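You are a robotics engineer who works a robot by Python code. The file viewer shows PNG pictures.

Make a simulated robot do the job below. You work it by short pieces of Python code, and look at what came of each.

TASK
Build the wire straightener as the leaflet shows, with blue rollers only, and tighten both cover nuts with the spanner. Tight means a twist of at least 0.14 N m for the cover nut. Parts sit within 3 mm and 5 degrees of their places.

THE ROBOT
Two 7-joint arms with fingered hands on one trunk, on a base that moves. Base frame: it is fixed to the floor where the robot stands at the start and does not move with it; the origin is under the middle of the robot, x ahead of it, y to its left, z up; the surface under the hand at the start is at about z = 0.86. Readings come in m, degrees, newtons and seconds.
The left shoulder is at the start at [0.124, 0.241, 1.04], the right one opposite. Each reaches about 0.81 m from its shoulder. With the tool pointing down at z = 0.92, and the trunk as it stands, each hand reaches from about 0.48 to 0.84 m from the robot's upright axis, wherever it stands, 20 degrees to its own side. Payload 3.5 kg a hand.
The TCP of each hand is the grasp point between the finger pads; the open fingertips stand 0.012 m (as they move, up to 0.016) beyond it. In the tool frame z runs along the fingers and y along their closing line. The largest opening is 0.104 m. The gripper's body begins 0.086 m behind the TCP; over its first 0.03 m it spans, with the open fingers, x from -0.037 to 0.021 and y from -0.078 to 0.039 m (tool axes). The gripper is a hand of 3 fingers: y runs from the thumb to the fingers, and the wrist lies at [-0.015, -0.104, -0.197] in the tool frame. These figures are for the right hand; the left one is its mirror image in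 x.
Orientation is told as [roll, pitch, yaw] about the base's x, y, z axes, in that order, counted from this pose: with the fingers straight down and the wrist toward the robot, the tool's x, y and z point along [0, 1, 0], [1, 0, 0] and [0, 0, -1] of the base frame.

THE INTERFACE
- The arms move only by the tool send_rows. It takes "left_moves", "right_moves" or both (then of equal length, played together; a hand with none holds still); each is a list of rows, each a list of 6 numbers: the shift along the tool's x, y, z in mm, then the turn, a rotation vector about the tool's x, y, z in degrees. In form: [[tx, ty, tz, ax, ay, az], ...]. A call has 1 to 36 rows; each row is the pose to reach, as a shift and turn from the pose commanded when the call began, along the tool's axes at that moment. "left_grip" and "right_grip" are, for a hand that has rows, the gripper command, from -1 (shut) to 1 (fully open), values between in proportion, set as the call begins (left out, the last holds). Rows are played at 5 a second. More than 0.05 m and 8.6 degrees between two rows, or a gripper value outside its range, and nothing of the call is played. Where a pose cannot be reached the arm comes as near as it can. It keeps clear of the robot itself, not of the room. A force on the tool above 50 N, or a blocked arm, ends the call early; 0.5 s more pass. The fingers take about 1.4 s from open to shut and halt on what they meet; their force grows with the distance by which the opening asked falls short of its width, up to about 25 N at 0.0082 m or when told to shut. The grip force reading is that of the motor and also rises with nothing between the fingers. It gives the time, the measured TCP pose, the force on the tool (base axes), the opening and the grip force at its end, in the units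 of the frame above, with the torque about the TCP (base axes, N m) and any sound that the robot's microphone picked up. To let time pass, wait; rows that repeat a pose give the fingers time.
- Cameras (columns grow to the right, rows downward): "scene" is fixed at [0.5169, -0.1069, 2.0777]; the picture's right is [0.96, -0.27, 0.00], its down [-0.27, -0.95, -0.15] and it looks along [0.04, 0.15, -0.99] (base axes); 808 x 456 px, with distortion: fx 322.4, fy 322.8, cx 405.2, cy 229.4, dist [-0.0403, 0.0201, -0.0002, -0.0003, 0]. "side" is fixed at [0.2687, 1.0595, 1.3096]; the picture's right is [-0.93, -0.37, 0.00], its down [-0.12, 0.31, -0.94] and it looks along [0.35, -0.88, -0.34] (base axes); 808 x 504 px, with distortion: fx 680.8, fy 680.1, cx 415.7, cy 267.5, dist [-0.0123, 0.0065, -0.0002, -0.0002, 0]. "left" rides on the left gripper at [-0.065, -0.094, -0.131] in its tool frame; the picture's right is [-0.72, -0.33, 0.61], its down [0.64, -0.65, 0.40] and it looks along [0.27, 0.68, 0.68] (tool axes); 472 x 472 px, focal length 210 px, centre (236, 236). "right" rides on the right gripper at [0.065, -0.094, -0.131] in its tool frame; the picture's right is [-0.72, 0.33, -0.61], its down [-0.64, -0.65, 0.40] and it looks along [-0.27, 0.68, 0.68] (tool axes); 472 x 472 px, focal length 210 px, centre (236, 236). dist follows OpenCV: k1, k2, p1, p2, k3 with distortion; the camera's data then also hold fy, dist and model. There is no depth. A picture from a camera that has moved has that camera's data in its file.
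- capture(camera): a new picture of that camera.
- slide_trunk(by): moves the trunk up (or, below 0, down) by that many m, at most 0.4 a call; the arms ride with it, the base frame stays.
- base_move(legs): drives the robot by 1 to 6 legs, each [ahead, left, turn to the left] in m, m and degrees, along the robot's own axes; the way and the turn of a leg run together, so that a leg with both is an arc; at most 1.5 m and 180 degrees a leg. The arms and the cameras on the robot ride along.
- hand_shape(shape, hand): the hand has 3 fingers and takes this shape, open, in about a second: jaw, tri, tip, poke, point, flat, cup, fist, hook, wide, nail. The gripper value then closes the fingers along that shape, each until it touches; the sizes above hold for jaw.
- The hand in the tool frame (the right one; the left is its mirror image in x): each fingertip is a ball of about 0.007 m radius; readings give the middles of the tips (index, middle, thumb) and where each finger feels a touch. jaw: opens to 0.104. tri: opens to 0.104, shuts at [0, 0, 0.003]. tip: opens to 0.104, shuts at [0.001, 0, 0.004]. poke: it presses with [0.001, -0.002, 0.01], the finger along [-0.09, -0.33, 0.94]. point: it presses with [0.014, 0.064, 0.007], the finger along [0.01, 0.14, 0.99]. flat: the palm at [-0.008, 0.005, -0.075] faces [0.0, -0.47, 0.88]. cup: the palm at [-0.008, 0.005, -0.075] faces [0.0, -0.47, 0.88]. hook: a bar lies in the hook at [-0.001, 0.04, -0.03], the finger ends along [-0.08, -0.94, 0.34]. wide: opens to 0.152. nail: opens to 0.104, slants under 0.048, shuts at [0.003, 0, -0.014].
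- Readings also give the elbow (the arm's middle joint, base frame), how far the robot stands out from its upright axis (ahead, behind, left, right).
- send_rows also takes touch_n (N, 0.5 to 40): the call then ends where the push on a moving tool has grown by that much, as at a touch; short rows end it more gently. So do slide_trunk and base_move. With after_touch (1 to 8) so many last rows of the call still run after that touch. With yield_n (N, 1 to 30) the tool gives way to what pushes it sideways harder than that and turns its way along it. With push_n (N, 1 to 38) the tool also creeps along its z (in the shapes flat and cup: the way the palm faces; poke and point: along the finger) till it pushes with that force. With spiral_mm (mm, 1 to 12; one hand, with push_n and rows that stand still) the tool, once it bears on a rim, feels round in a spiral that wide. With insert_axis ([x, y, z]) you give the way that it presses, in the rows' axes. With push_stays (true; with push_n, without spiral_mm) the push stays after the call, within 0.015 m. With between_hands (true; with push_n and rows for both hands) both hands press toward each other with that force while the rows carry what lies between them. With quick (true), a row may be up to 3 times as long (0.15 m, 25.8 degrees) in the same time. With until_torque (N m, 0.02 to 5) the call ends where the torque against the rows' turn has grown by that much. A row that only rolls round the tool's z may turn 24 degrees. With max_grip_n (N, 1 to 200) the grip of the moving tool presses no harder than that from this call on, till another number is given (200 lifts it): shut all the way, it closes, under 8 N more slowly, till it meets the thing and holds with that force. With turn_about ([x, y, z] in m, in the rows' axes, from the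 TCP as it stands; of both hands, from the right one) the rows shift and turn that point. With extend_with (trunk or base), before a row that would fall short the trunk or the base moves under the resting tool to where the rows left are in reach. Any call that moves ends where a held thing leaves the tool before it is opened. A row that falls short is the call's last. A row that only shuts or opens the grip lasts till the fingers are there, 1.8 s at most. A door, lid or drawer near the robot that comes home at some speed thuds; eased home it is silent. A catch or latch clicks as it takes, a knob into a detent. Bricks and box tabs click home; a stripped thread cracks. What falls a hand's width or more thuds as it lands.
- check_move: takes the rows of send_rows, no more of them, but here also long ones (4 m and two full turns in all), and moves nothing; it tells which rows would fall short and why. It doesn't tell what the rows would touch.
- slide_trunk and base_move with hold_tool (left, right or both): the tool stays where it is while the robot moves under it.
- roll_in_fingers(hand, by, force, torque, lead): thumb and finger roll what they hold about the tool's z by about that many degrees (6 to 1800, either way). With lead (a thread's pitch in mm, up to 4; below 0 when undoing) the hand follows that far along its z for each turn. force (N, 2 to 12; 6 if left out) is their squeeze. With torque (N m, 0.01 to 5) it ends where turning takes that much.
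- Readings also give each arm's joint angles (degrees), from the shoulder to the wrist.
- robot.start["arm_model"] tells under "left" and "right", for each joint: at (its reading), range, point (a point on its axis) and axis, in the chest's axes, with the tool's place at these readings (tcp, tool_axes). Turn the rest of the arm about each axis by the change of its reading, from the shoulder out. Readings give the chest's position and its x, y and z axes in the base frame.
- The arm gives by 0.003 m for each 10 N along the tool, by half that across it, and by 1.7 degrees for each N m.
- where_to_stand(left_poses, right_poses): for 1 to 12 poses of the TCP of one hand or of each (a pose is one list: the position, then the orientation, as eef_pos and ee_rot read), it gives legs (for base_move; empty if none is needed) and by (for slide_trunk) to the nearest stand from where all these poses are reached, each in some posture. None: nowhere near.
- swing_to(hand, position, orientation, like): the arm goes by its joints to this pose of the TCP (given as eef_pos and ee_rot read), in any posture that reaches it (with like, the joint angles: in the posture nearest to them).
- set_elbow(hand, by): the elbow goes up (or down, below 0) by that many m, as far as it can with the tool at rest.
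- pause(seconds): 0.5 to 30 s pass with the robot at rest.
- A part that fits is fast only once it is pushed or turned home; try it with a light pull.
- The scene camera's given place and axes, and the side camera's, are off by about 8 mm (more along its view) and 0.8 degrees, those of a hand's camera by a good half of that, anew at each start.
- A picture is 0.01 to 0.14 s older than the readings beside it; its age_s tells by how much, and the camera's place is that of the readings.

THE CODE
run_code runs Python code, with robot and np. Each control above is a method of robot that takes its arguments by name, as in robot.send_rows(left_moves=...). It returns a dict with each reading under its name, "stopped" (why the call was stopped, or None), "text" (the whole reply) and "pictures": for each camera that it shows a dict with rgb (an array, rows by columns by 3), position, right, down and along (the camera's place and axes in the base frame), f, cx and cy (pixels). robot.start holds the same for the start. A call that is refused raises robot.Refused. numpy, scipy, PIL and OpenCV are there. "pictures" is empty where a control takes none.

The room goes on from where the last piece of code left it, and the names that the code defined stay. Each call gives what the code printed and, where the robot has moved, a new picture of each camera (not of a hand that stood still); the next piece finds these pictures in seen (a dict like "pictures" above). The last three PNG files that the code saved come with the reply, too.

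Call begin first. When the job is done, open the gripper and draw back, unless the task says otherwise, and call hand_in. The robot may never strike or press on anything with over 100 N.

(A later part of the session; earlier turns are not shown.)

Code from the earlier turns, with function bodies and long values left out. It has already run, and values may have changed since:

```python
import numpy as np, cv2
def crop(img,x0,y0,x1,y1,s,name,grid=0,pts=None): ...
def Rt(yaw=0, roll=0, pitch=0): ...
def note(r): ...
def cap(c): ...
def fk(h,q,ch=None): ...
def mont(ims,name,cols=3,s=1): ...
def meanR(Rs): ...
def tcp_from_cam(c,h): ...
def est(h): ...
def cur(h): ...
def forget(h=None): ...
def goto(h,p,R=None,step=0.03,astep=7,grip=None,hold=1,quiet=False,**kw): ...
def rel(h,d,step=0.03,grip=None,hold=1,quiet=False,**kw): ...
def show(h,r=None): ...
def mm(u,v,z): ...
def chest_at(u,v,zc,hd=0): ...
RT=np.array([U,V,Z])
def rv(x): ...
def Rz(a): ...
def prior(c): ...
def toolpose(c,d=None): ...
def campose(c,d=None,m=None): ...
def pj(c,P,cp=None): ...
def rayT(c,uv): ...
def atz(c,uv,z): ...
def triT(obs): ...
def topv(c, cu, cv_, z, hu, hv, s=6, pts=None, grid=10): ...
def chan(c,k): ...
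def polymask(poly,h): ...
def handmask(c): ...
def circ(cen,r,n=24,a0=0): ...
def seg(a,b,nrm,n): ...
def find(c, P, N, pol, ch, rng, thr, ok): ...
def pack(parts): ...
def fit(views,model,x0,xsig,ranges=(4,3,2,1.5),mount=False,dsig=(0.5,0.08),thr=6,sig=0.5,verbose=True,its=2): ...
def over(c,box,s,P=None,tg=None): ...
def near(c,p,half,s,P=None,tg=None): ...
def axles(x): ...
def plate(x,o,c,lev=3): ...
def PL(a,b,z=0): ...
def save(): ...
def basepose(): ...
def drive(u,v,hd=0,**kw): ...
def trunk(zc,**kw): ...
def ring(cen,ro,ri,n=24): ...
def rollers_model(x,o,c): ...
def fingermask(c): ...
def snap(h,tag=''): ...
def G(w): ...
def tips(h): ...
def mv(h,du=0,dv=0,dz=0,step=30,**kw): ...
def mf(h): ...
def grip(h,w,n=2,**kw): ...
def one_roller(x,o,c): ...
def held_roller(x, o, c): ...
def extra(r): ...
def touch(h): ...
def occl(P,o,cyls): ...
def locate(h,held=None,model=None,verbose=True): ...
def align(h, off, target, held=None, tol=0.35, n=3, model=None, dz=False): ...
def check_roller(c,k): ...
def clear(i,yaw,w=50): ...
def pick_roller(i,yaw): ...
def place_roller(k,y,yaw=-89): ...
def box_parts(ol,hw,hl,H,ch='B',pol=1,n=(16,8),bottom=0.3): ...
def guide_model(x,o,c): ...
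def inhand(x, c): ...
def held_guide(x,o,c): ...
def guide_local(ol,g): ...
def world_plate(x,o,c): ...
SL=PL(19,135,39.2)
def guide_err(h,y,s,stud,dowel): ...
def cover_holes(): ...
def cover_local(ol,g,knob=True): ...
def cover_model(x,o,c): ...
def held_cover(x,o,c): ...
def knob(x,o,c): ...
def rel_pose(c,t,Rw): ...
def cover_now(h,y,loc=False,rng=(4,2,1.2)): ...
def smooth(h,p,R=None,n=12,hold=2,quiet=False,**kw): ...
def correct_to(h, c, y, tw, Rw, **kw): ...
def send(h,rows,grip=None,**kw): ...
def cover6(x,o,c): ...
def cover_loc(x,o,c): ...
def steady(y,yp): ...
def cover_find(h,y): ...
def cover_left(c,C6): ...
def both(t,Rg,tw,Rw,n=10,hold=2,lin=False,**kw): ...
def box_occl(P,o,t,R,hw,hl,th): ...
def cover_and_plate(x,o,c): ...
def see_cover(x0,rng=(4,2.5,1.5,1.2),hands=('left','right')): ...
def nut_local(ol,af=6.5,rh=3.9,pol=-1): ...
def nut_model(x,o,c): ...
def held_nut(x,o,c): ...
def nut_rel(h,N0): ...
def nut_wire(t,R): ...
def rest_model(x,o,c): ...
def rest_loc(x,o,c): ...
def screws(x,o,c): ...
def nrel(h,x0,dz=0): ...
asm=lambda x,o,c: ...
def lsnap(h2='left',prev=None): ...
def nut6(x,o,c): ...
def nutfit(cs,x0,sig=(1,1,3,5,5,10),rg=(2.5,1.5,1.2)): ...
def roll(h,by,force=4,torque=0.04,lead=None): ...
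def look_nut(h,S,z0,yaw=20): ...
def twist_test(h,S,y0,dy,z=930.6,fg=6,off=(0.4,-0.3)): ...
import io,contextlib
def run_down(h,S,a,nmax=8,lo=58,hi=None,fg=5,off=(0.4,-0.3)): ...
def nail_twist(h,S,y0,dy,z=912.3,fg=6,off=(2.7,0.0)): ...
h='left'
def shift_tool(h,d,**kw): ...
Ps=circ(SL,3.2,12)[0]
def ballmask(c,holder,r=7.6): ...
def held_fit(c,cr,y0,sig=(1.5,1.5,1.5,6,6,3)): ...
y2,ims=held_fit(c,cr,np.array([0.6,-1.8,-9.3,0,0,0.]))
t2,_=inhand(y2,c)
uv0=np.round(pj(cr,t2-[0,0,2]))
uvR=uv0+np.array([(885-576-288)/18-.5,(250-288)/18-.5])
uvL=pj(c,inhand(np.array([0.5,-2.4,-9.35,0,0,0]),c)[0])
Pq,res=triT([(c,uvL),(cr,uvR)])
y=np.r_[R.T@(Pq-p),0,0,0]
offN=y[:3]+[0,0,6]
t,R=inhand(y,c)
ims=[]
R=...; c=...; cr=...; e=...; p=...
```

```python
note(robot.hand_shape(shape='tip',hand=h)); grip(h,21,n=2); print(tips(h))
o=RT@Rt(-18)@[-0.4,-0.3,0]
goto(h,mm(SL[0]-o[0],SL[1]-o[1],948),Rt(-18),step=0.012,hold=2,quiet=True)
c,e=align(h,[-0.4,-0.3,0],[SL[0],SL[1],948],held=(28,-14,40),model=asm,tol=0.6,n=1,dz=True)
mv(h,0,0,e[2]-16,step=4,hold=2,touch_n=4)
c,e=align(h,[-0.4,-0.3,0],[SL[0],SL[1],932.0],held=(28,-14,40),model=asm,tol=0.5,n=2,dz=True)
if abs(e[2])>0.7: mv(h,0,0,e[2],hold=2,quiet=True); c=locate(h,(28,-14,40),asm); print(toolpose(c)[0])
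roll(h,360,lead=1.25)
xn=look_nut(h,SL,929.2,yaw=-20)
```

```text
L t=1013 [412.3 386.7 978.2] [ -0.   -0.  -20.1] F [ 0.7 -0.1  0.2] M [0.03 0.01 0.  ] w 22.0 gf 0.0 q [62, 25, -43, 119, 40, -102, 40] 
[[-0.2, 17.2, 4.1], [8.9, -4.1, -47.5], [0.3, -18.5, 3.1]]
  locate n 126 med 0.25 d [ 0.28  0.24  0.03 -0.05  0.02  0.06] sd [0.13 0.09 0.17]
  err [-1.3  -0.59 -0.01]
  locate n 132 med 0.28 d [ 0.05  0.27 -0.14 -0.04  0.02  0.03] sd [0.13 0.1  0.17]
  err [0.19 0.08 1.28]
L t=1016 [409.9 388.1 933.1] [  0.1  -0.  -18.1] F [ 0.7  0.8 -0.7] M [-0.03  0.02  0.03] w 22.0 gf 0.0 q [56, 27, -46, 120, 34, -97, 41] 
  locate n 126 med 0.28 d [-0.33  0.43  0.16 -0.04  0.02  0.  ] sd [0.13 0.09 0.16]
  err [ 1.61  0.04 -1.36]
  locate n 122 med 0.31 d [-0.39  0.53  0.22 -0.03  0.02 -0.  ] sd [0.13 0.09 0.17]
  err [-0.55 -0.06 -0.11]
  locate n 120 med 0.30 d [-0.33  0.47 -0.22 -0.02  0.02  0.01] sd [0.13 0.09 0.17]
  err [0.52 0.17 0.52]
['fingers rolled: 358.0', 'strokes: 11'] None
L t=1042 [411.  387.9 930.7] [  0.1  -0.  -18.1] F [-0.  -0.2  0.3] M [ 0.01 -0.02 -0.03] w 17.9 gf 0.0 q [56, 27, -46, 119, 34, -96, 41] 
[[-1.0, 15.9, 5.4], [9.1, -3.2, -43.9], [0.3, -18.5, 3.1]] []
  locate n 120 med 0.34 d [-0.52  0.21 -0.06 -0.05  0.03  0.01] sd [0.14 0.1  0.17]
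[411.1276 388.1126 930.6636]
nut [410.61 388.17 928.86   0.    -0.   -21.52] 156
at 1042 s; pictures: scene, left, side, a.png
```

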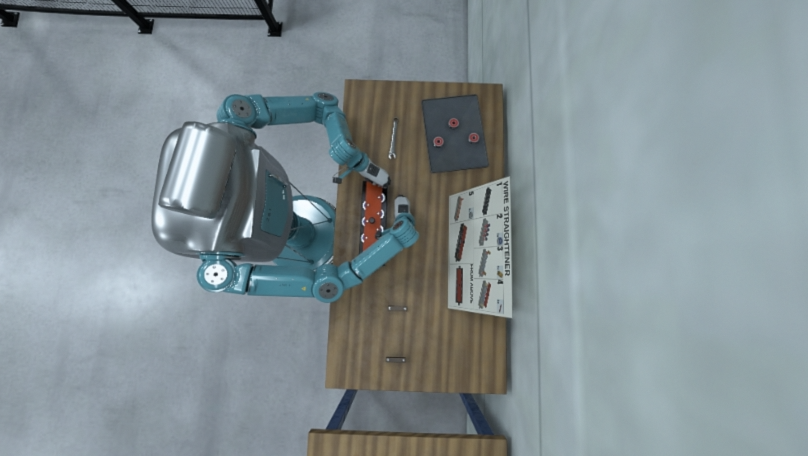

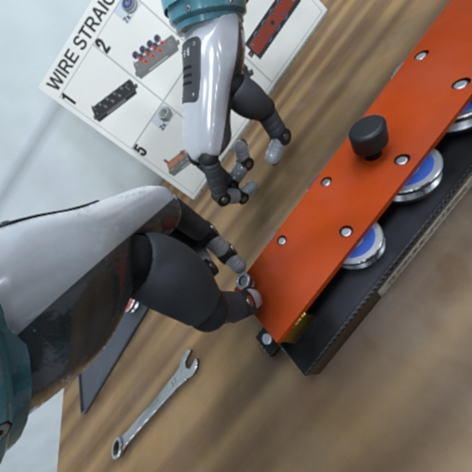

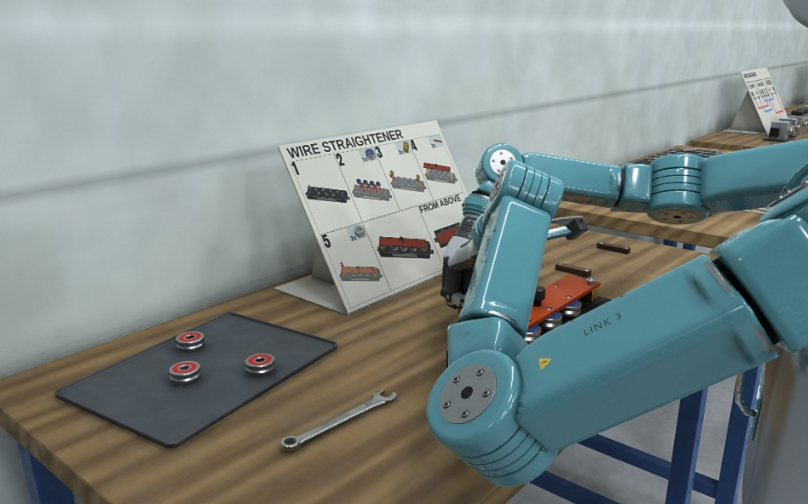

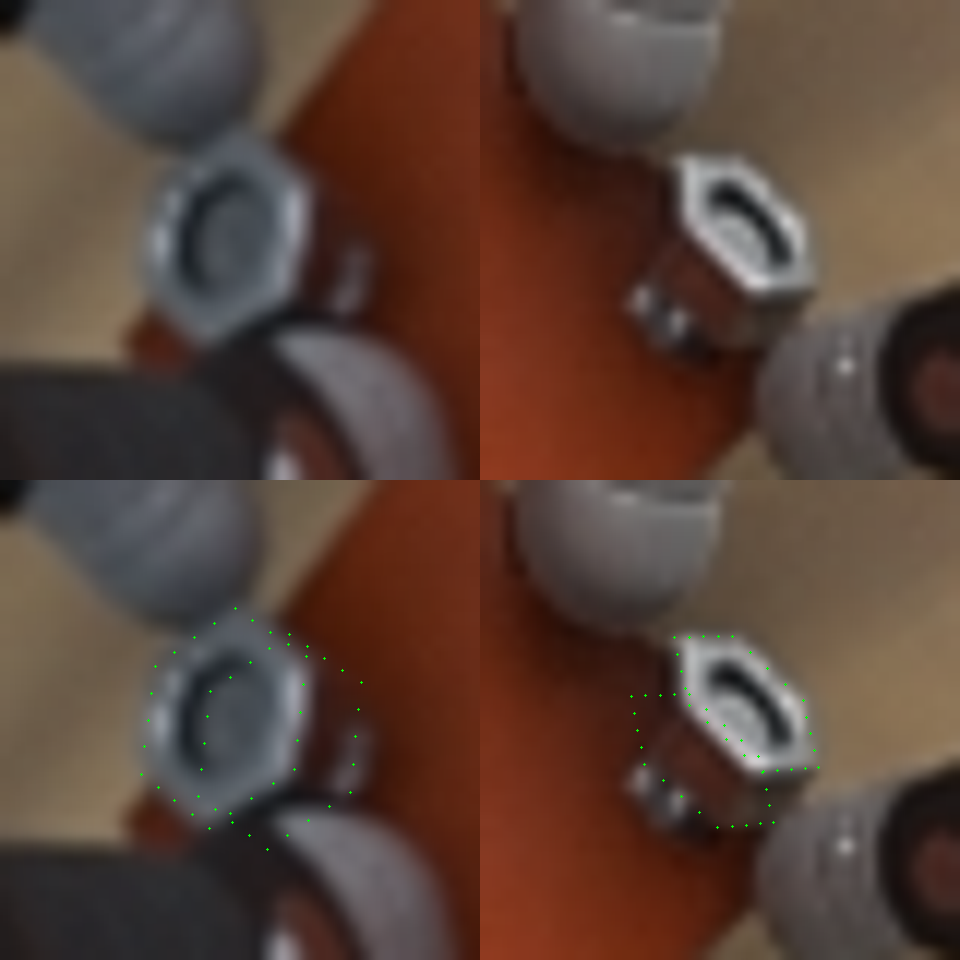

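```python
roll(h,660,lead=0.1)
xn=look_nut(h,SL,925.7,yaw=-20)
```

```text
['fingers rolled: 281.0', 'strokes: 7'] it turns too hard, or the strokes slip, at about 0.01 N m
L t=1101 [411.7 387.8 939.1] [-0.2 -0.2  2.9] F [-0.5  0.  -0.4] M [ 0.    0.   -0.01] w 31.7 gf 0.1 q [76, 30, -69, 119, 38, -100, 77] STOP: it turns too hard, or the strokes slip, at about 0.01 N m
[[0.0, 21.9, 3.6], [9.3, -4.2, -47.6], [0.0, -24.2, 3.1]] []
  locate n 93 med 0.40 d [ 0.29 -0.44  0.29  0.01  0.   -0.  ] sd [0.12 0.08 0.18]
[412.1859 387.586  939.2816]
nut [410.96 388.32 926.8    0.    -0.    21.16] 147
at 1101 s; pictures: scene, left, side, a.png
```

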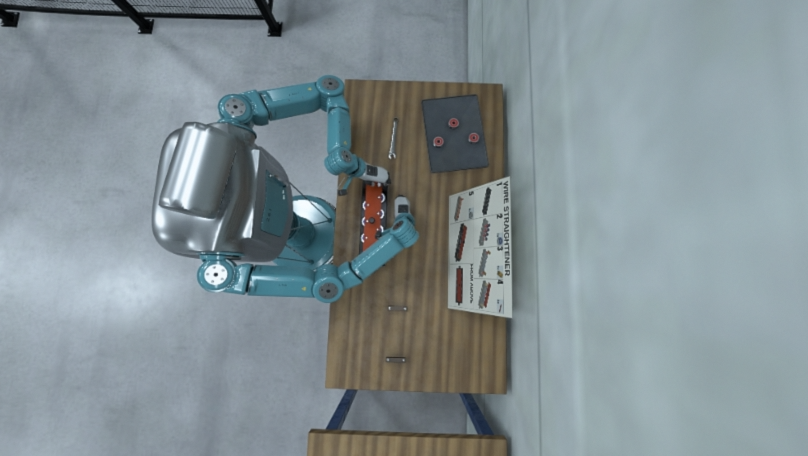

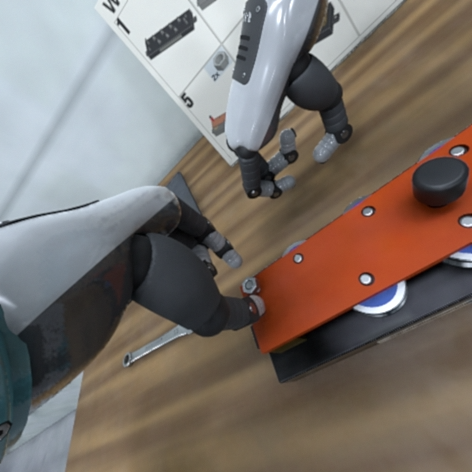

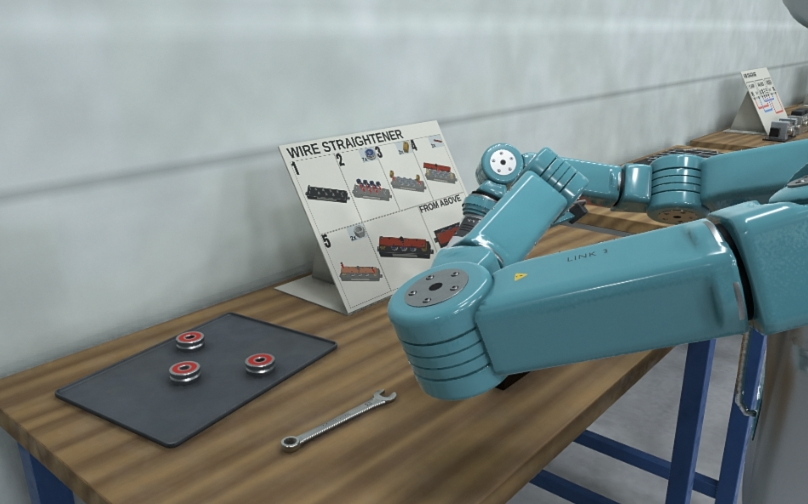

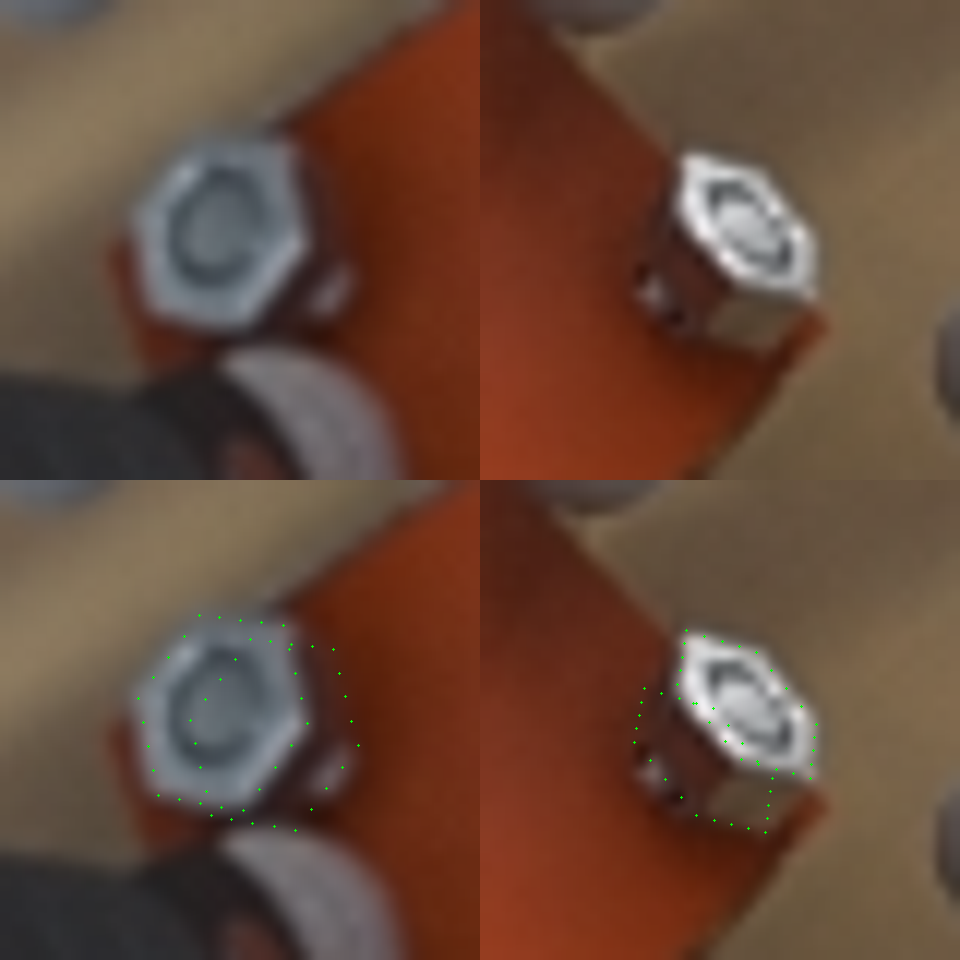

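```python
mv(h,0,0,35,step=15,hold=0,quiet=True); goto(h,cur(h)[0],Rt(-20),quiet=True)
note(robot.hand_shape(shape='nail',hand=h)); grip(h,24,n=2); print(tips(h))
offL=(-1.0,-1.5)
o=RT@Rt(-20)@np.r_[offL,0]; goto(h,mm(SL[0]-o[0],SL[1]-o[1],935),Rt(-20),step=0.015,quiet=True)
a=xn[5]%60
for k in range(3):
    y0=a-60 if a>=5 else a   # flats to the nails, start yaw between -55 and 5
    y0=a-60 if a-60>-45 else a
    nail_twist(h,SL,y0,y0+97 if y0+97<100 else 100,z=913.0,fg=4,off=offL)
    goto(h,cur(h)[0],Rt(-25),astep=8,quiet=True,hold=2)
    xn=look_nut(h,SL,xn[2]-0.3,yaw=-20); print('== from',round(y0,1),'angle',round(xn[5]%60,1),'top',round(xn[2],2)); a=xn[5]%60
```

```text
L t=1107 [412.1 388.2 974.4] [  0.5  -0.1 -20.3] F [ 0.4  1.2 -0.5] M [-0.02 -0.05  0.01] w 24.6 gf 0.0 q [78, 36, -63, 119, 50, -88, 53] 
[[-2.2, 19.3, -14.1], [7.8, -4.5, -47.4], [-2.7, -19.4, -14.4]]
  locate n 147 med 0.27 d [ 0.29 -0.01 -0.07  0.01  0.01 -0.  ] sd [0.14 0.11 0.16]
  err [-1.08 -0.74  1.53]
  locate n 148 med 0.31 d [ 0.11  0.44 -0.04 -0.    0.01 -0.  ] sd [0.14 0.11 0.16]
  err [0.8  0.18 0.15]
mean F [-0.08 -0.01 -0.35] []
L t=1112 [411.9 387.4 913.6] [  0.4   0.2 -39.2] F [ 0.4 -0.8  0.5] M [ 0.02 -0.   -0.01] w 8.7 gf 4.0 q [72, 41, -67, 115, 54, -69, 31] 
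[[-3.5, 11.2, -14.4], [8.8, -4.4, -52.5], [-3.2, -14.0, -15.1]] ['left_touch: [[-0.0009, 0.0048, -0.0095], -, [-0.0022, -0.0076, -0.0133]]']
L t=1115 [410.3 386.5 914.1] [  0.   -0.  -97.3] F [-0.5  3.3  3.1] M [-0.02 -0.02 -0.01] w 8.7 gf 4.0 q [76, 34, -65, 89, 98, -74, -48] 
[[-2.6, 9.4, -14.8], [7.4, -2.2, -54.8], [-3.2, -14.0, -15.1]] ['left_touch: [[-0.0014, 0.0044, -0.0101], -, [0.0002, -0.0075, -0.009]]']
L t=1117 [410.  386.1 913.8] [ -0.   -0.  -97.4] F [ 0.3 -0.1  0. ] M [ 0.02  0.02 -0.02] w 23.3 gf 0.1 q [76, 34, -65, 89, 98, -74, -48] 
  locate n 124 med 0.27 d [ 0.25 -0.06 -0.21 -0.05  0.01  0.02] sd [0.13 0.1  0.16]
[411.2447 384.6188 918.7964]
nut [411.06 388.06 926.84   0.    -0.   -19.7 ] 115
== from -38.8 angle 40.3 top 926.84
  locate n 120 med 0.28 d [ 0.79  0.39 -0.33 -0.01  0.01  0.02] sd [0.13 0.09 0.15]
  err [-0.29 -0.22  0.66]
mean F [ 0.13 -0.46 -0.43] []
L t=1124 [411.7 387.9 912.4] [  0.1   0.2 -20.1] F [ 0.7  0.7 -0.5] M [0.01 0.01 0.  ] w 8.6 gf 4.1 q [72, 37, -69, 118, 42, -81, 54] 
[[-3.4, 10.6, -13.2], [9.6, -3.3, -53.8], [-2.7, -13.7, -15.3]] ['left_touch: [[-0.0015, 0.0046, -0.0124], -, [-0.0034, -0.0078, -0.0137]]']
L t=1128 [412.3 386.7 913.3] [  0.1  -0.  -97.4] F [-2.   0.6  1.4] M [-0.05 -0.02  0.07] w 7.9 gf 3.8 q [76, 34, -66, 89, 98, -74, -49] 
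[[-4.2, 9.9, -12.7], [8.6, -4.0, -54.7], [-2.7, -13.7, -15.3]] ['left_touch: [[-0.0012, 0.0055, -0.0101], -, [-0.0019, -0.0074, -0.0109]]']
L t=1129 [412.2 385.4 913.4] [  0.    0.1 -97.3] F [ 0.  -0.1  0. ] M [ 0.01 -0.03  0.01] w 22.8 gf 0.0 q [76, 34, -66, 89, 98, -74, -48] 
  locate n 131 med 0.28 d [ 0.92  0.03 -0.62 -0.02  0.01  0.04] sd [0.13 0.1  0.16]
[413.5501 386.7362 918.712 ]
nut [410.95 387.92 926.6    0.    -0.    21.02] 128
== from -19.7 angle 21.0 top 926.6
  locate n 148 med 0.26 d [ 0.55  0.51 -0.48  0.03  0.   -0.02] sd [0.14 0.1  0.16]
  err [-1.52  0.04  0.15]
  locate n 151 med 0.26 d [ 0.9   0.36 -0.39  0.03 -0.   -0.02] sd [0.14 0.1  0.16]
  err [0.22 0.05 0.05]
mean F [ 0.33 -0.31  0.16] []
L t=1137 [411.3 387.9 912.9] [  0.2   0.3 -39.2] F [ 1.5 -2.1  0.1] M [ 0.01  0.   -0.01] w 9.3 gf 3.6 q [74, 42, -70, 115, 55, -67, 32] 
[[-4.6, 11.4, -13.4], [10.1, -4.5, -52.7], [-2.8, -13.5, -15.7]] ['left_touch: [[-0.0027, 0.0062, -0.0119], -, [-0.0025, -0.0074, -0.0142]]']
L t=1140 [409.5 385.7 912.6] [  0.2   0.  -97.5] F [-2.7  0.5 -0.1] M [ 0.02 -0.04 -0.03] w 6.1 gf 3.7 q [77, 35, -68, 89, 99, -72, -49] 
[[-3.9, 9.5, -13.5], [8.8, -4.0, -55.0], [-4.0, -12.7, -15.0]] ['left_touch: [[-0.0016, 0.0039, -0.0135], -, [-0.001, -0.0076, -0.0135]]']
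L t=1142 [410.1 385.8 912.9] [  0.2   0.1 -97.3] F [-0.7 -0.   0.4] M [-0.02  0.04 -0.04] w 24.9 gf 0.0 q [78, 35, -68, 89, 99, -72, -49] 
  locate n 127 med 0.24 d [-0.11 -0.18  0.77 -0.03  0.02  0.  ] sd [0.13 0.1  0.16]
[412.2969 385.706  917.5932]
nut [411.04 387.87 926.35   0.    -0.    -3.27] 123
== from -39.0 angle 56.7 top 926.35
at 1145 s; pictures: scene, left, side, a.png
```

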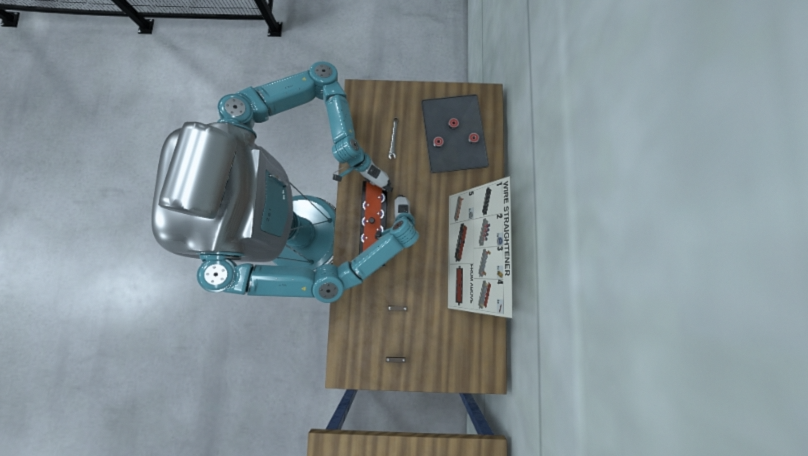

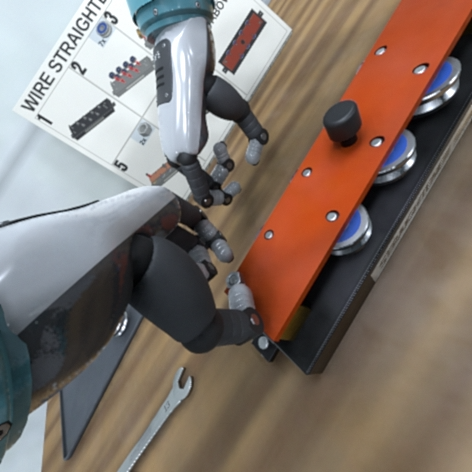

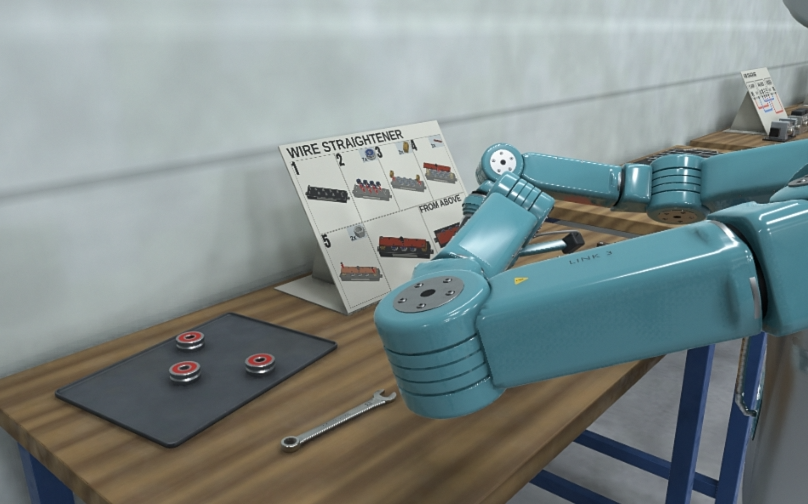

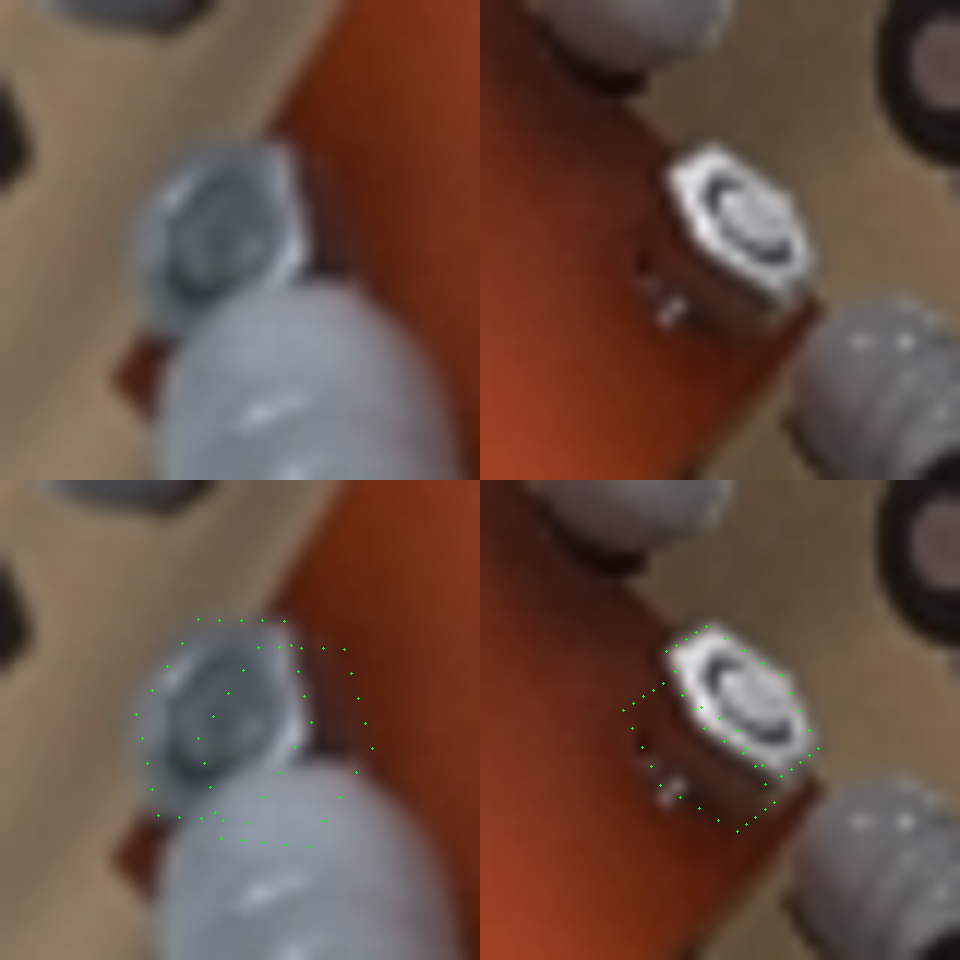

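```python
def run_down_left(a,top,nmax):
    for k in range(nmax):
        y0=a-60 if a-60>-52 else a
        y0=min(y0,0); dy=y0+97
        if top<924.6: dy=min(dy,42)
        with contextlib.redirect_stdout(io.StringIO()) as buf:
            nail_twist(h,SL,y0,dy,z=912.8,fg=4.5,off=offL)
            goto(h,cur(h)[0],Rt(-25),astep=8,quiet=True,hold=2)
            xn=look_nut(h,SL,top-0.25,yaw=-20)
        ls=[l for l in buf.getvalue().split('\n') if l[:2] in('R ','L ') or '>>' in l]
        d=(a-xn[5]+8)%60-8; a=xn[5]%60; top=xn[2]
        print('from',round(y0),'by',round(dy),'turned(mod 60)',round(d,1),'angle',round(a,1),'top',round(top,2),'|',ls[-2][:100])
        if dy<=42 and d<8: break
    return a,top
a,top=run_down_left(a,xn[2],8)
```

```text
from -3 by 94 turned(mod 60) 18.1 angle 38.6 top 926.0 | L t=1154 [410.3 386.7 913.2] [  0.1  -0.  -97.1] F [ 1.6 -0.3  2.1] M [ 0.01 -0.01  0.01] w 9.6 gf 5
from -21 by 76 turned(mod 60) -2.3 angle 40.9 top 926.11 | L t=1167 [409.6 386.1 914.4] [ -0.1   0.3 -97.4] F [0.9 3.3 2.2] M [-0.01 -0.03  0.03] w 8.9 gf 4.4 
from -19 by 78 turned(mod 60) 2.5 angle 38.4 top 925.84 | L t=1180 [409.6 385.5 913.9] [  0.1   0.1 -97.2] F [-0.8  2.7  1.5] M [0.02 0.01 0.03] w 8.0 gf 4.7 
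from -22 by 75 turned(mod 60) -2.9 angle 41.4 top 925.21 | L t=1194 [409.2 386.3 913.1] [ -0.2   0.1 -97.2] F [-1.1  2.1  1. ] M [-0.01 -0.04  0.01] w 8.8 gf 4
from -19 by 78 turned(mod 60) 10.3 angle 31.1 top 925.06 | L t=1207 [410.9 386.9 913.5] [ -0.1   0.2 -97.3] F [0.1 1.8 2.4] M [ 0.04 -0.01  0.02] w 8.0 gf 4.4 
from -29 by 68 turned(mod 60) -5.4 angle 36.4 top 924.97 | L t=1220 [409.3 385.8 914. ] [ -0.3   0.1 -97.4] F [1.5 3.1 1.4] M [-0.04 -0.    0.1 ] w 8.3 gf 4.5 
from -24 by 73 turned(mod 60) 4.3 angle 32.1 top 924.97 | L t=1233 [410.4 386.  913.4] [  0.1   0.2 -97.5] F [-1.9  0.8  2.7] M [ 0.01 -0.05  0.02] w 8.1 gf 4
from -28 by 69 turned(mod 60) -5.2 angle 37.3 top 924.68 | L t=1246 [411.  386.4 913.8] [  0.2   0.1 -97.3] F [-1.1  2.6  0.5] M [-0.02 -0.01  0.01] w 8.2 gf 4
at 1251 s; pictures: scene, side, a.png
```

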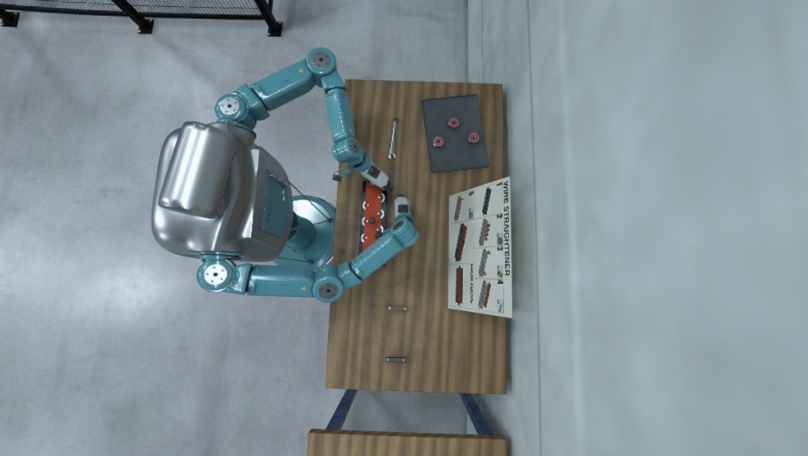

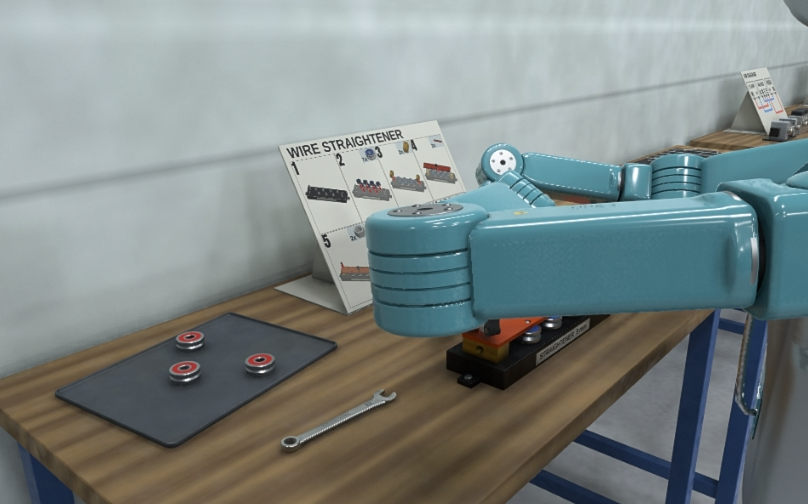

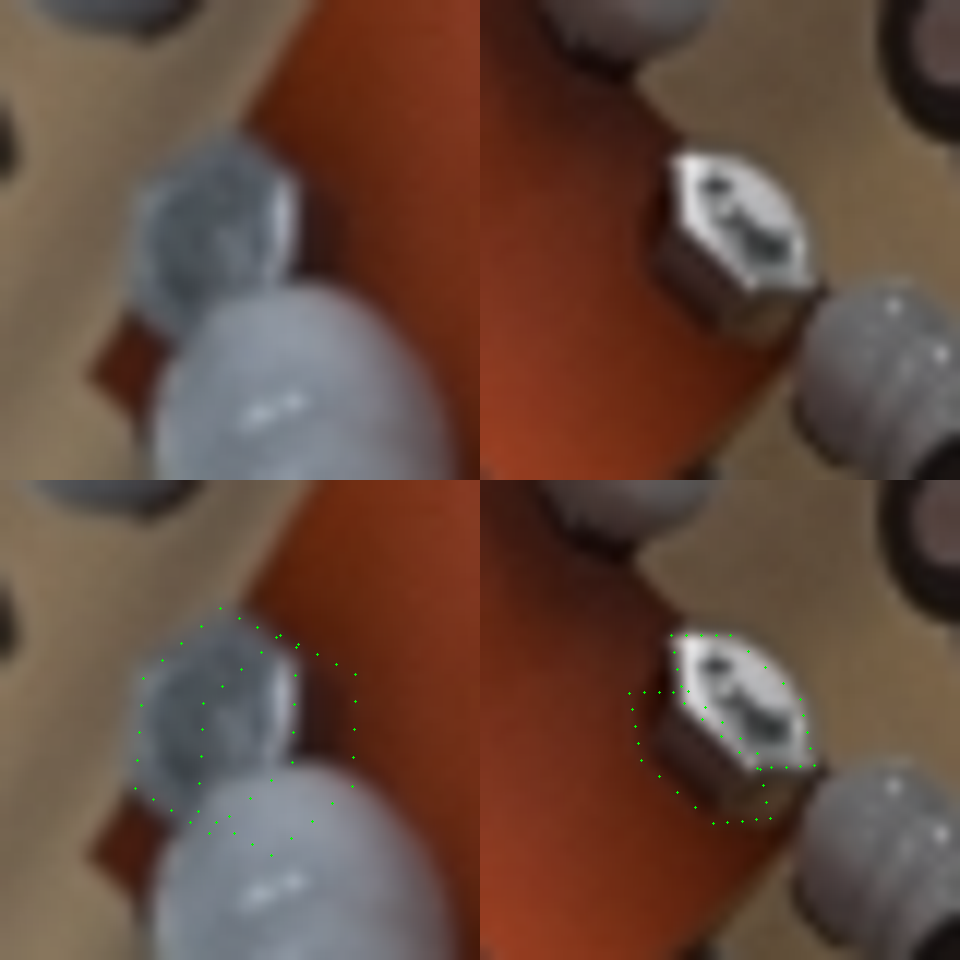

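```python
a,top=run_down_left(a,top,9); show(h)
```

```text
from -23 by 74 turned(mod 60) 11.5 angle 25.8 top 924.82 | L t=1259 [410.7 386.8 914. ] [ -0.2   0.1 -97.6] F [0.3 1.5 2.5] M [-0.01  0.02 -0.02] w 8.4 gf 4.4 
from -34 by 63 turned(mod 60) -0.4 angle 26.2 top 924.45 | L t=1271 [411.4 386.2 912.8] [  0.1   0.1 -97.4] F [-0.8  0.9 -0.1] M [ 0.01 -0.02 -0.01] w 8.6 gf 5
from -34 by 42 turned(mod 60) 39.2 angle 47.0 top 924.39 | L t=1284 [410.2 386.1 913.3] [  0.1   0.2 -76.1] F [1.3 3.9 2.7] M [-0.04  0.04  0.  ] w 7.7 gf 4.1 
from -13 by 42 turned(mod 60) 26.0 angle 21.0 top 924.16 | L t=1295 [411.6 386.6 914.7] [  0.3   0.1 -55.1] F [ 0.  -2.1  1.6] M [0.02 0.01 0.02] w 7.2 gf 4.2 
from -39 by 42 turned(mod 60) 2.9 angle 18.1 top 924.67 | L t=1306 [408.2 385.2 914.1] [ -0.3   0.1 -81.5] F [-2.8 -0.8  0.5] M [-0.   -0.02  0.02] w 5.4 gf 4
L t=1310 [410.5 385.8 919.2] [  0.3  -0.1 -25.1] F [-0.3  0.  -0.5] M [ 0.01 -0.04 -0.04] w 24.8 gf 0.0 q [103, 40, -104, 118, 52, -59, 66]
at 1310 s; pictures: scene, side, a.png
```

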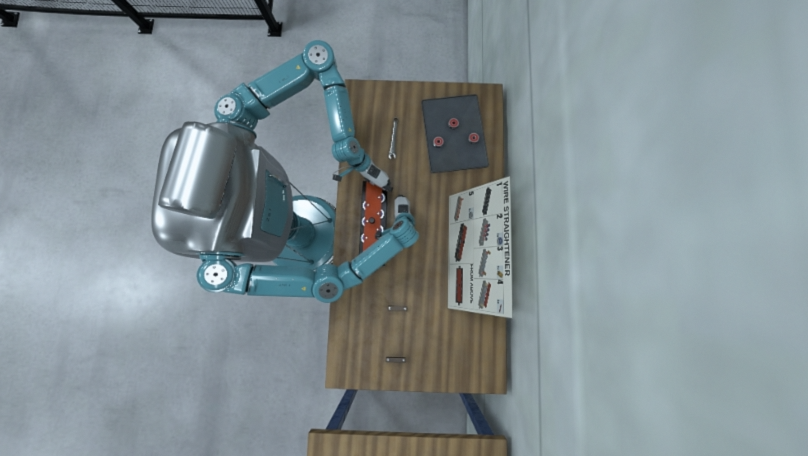

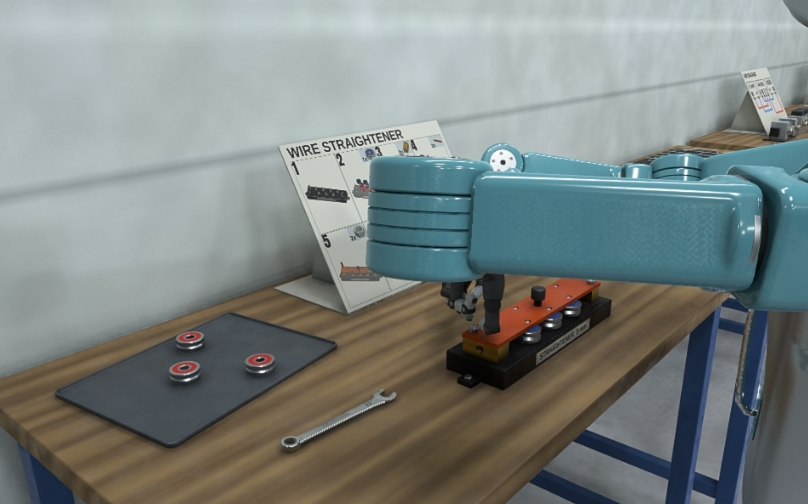

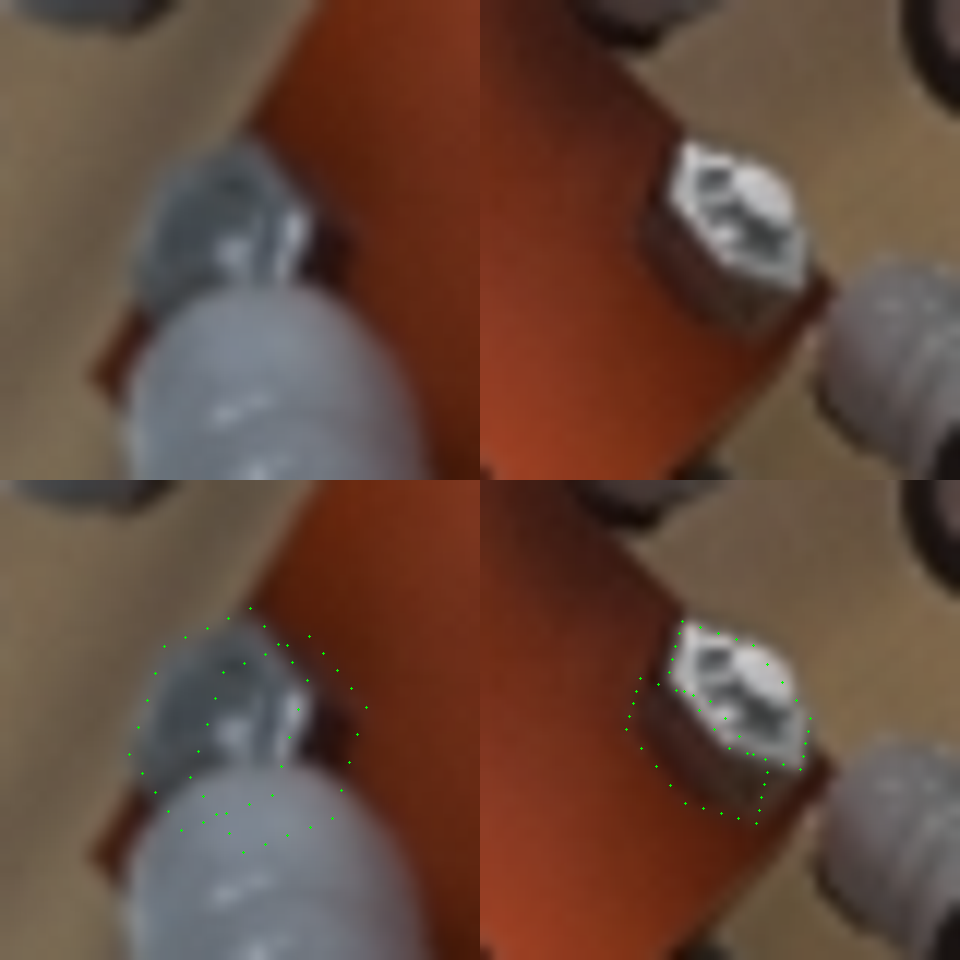

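```python
NLa=a
mv(h,0,0,50,step=15,hold=0,quiet=True)
SV=[]
for P_,yw in (((470,500,930),-10),((490,570,915),-10),((490,640,915),-10),((520,560,915),-60)):
    goto(h,mm(*P_),Rt(yw),step=0.03,hold=3); SV.append(snap(h))
mont([topv(c,460,612,864,30,95,s=8) for c in SV],'a.png',1)
```

```text
L t=1313 [470.9 499.8 927.4] [  0.1   0.1 -10.5] F [0.  0.2 0.9] M [-0.   -0.02 -0.01] w 24.8 gf 0.0 q [104, 51, -104, 109, 58, -56, 59] 
L t=1314 [490.9 571.  914.1] [  0.2   0.2 -10.1] F [-0.4 -0.3 -0.8] M [-0.03  0.   -0.01] w 24.8 gf 0.1 q [104, 58, -106, 102, 63, -49, 47] 
L t=1316 [489.2 639.3 915.1] [  0.2   0.2 -10.1] F [ 0.3 -0.   0.3] M [-0.02  0.03  0.02] w 24.8 gf 0.0 q [106, 65, -108, 98, 72, -44, 32] 
L t=1318 [521.6 557.9 916.2] [  0.2   0.3 -60.2] F [ 0.1  0.4 -0.9] M [-0.01  0.01  0.02] w 24.8 gf 0.1 q [95, 47, -93, 69, 115, -55, -47]
at 1318 s; pictures: scene, left, side, a.png
```

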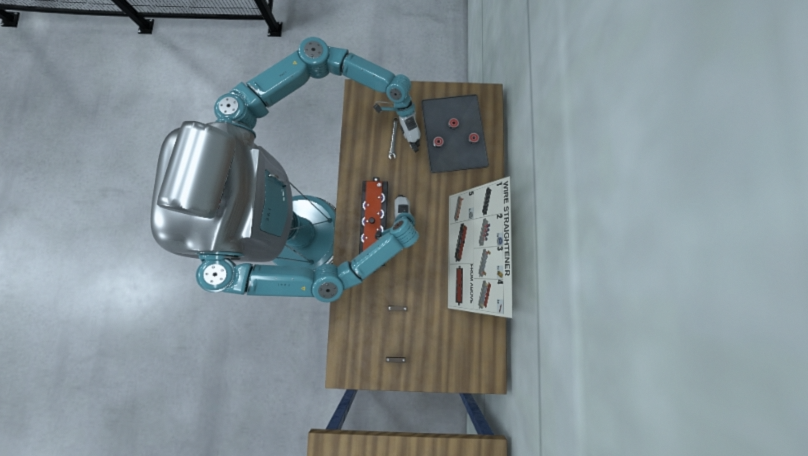

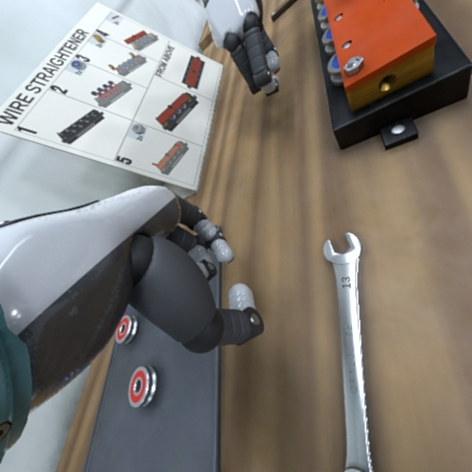

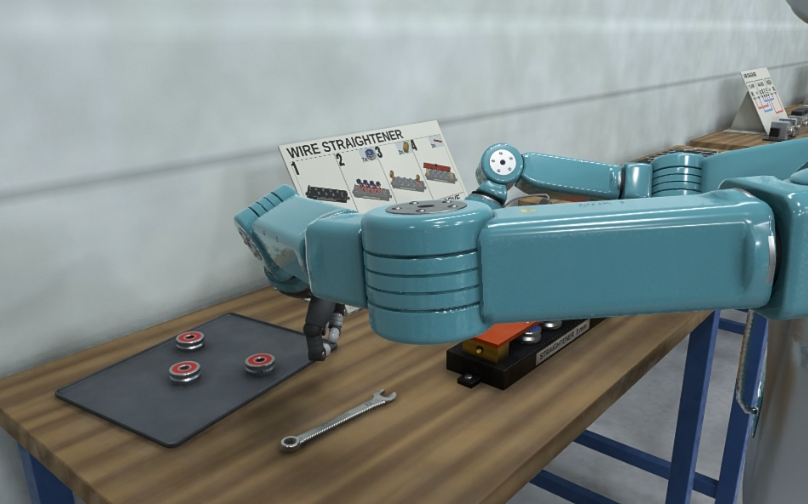

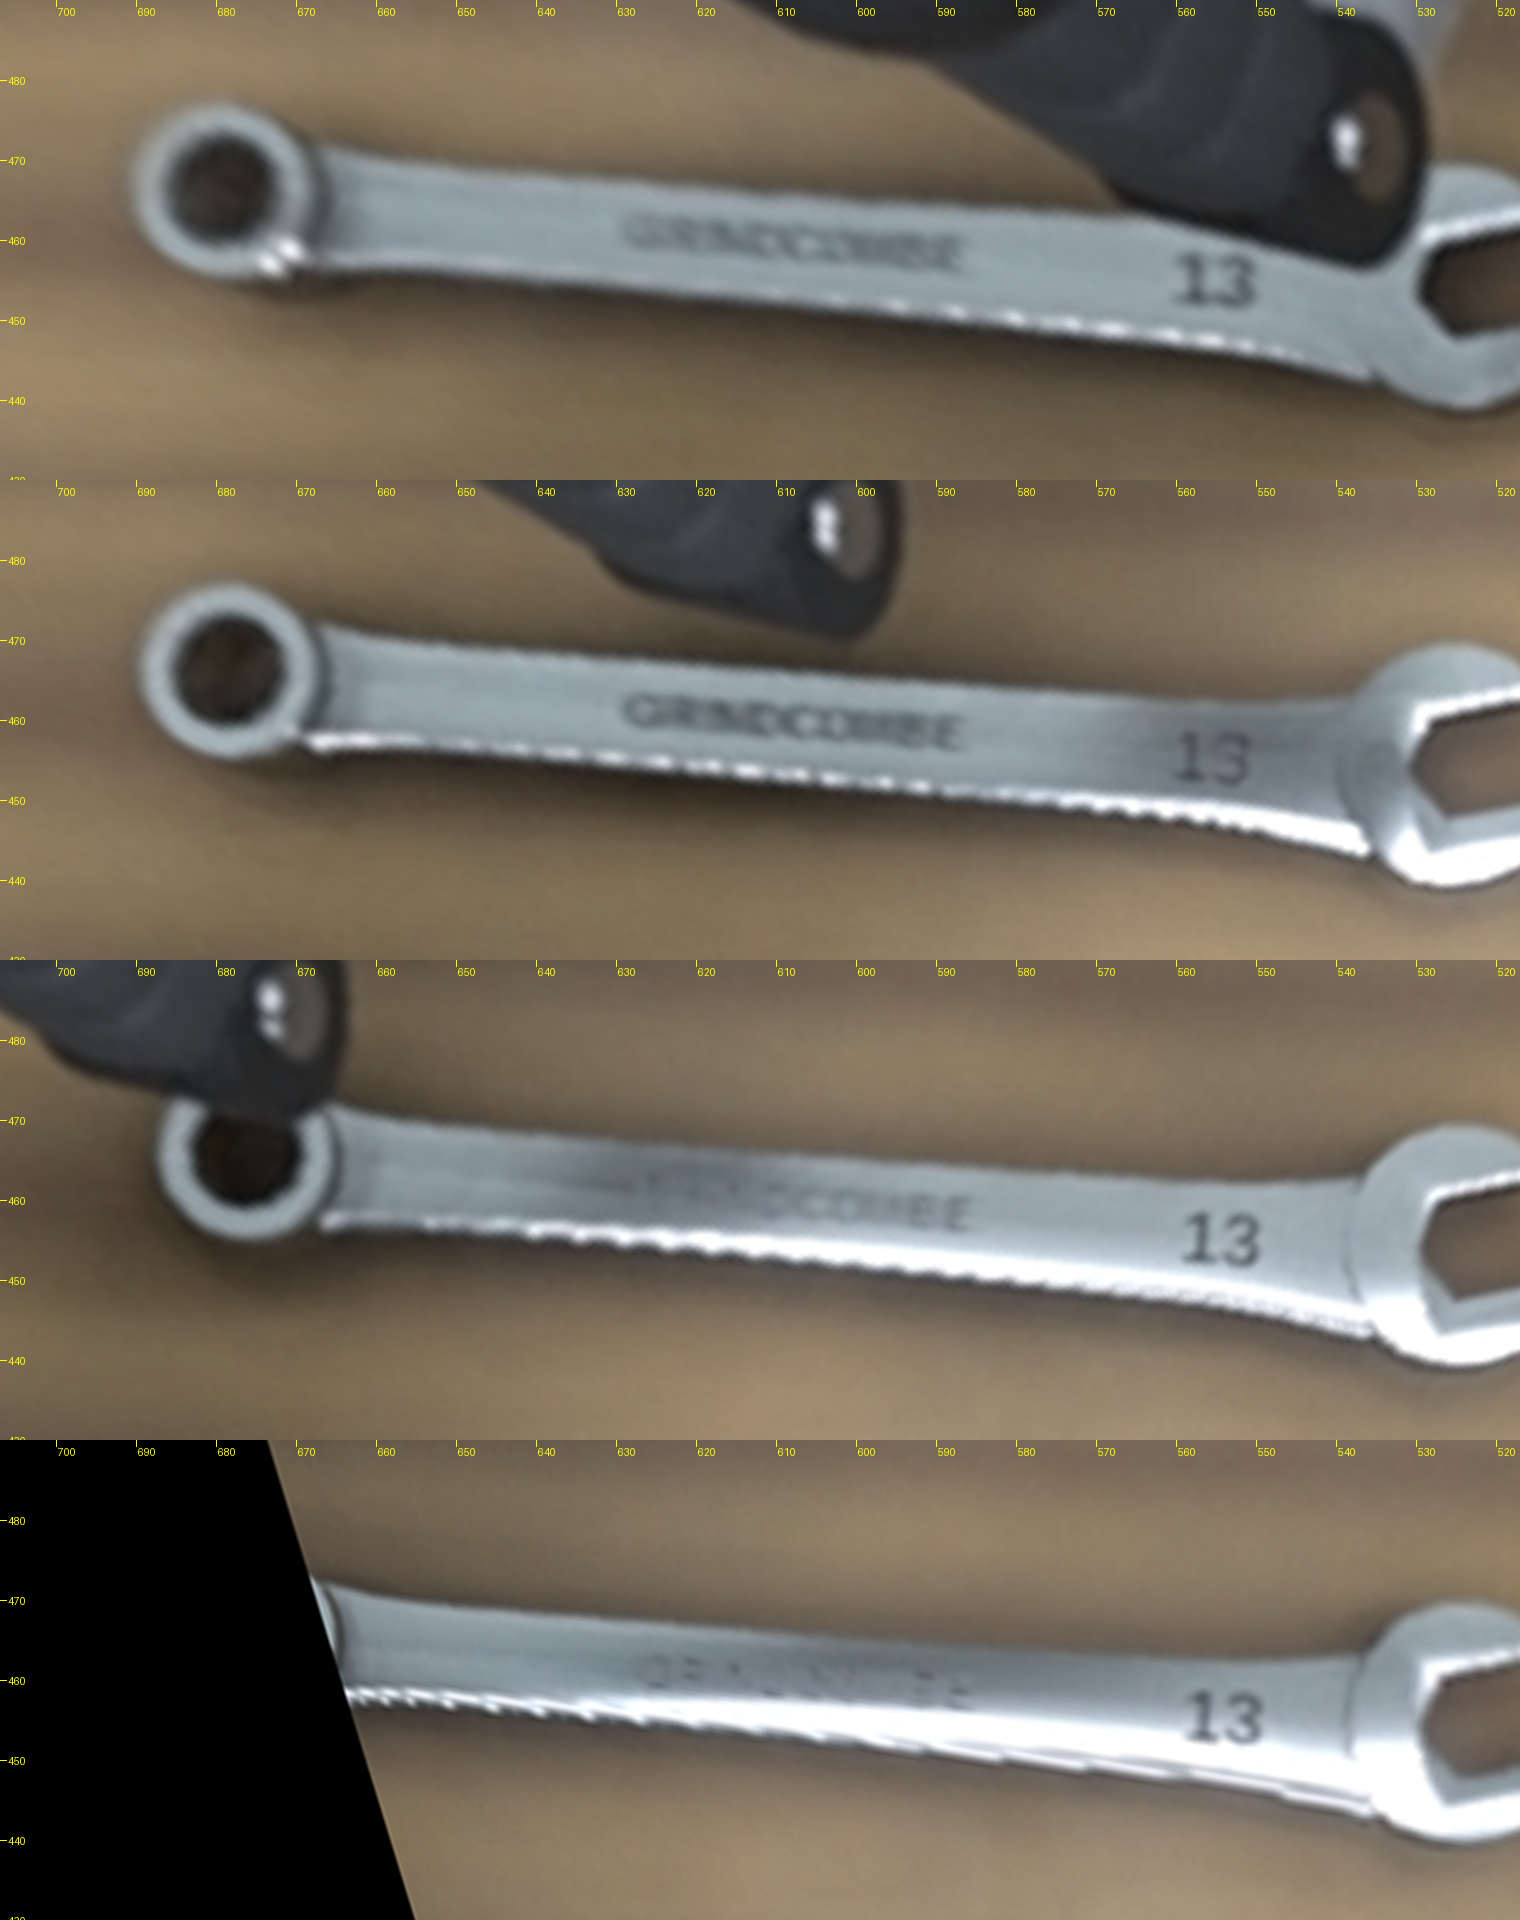

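```python
mont([topv(c,455,525,865.3,22,25,s=14,grid=5) for c in SV],'a.png',2)
sd=cap('side'); crop(sd,270,375,410,465,9,'b.png')
```

```text
at 1318 s; pictures: a.png, b.png
```

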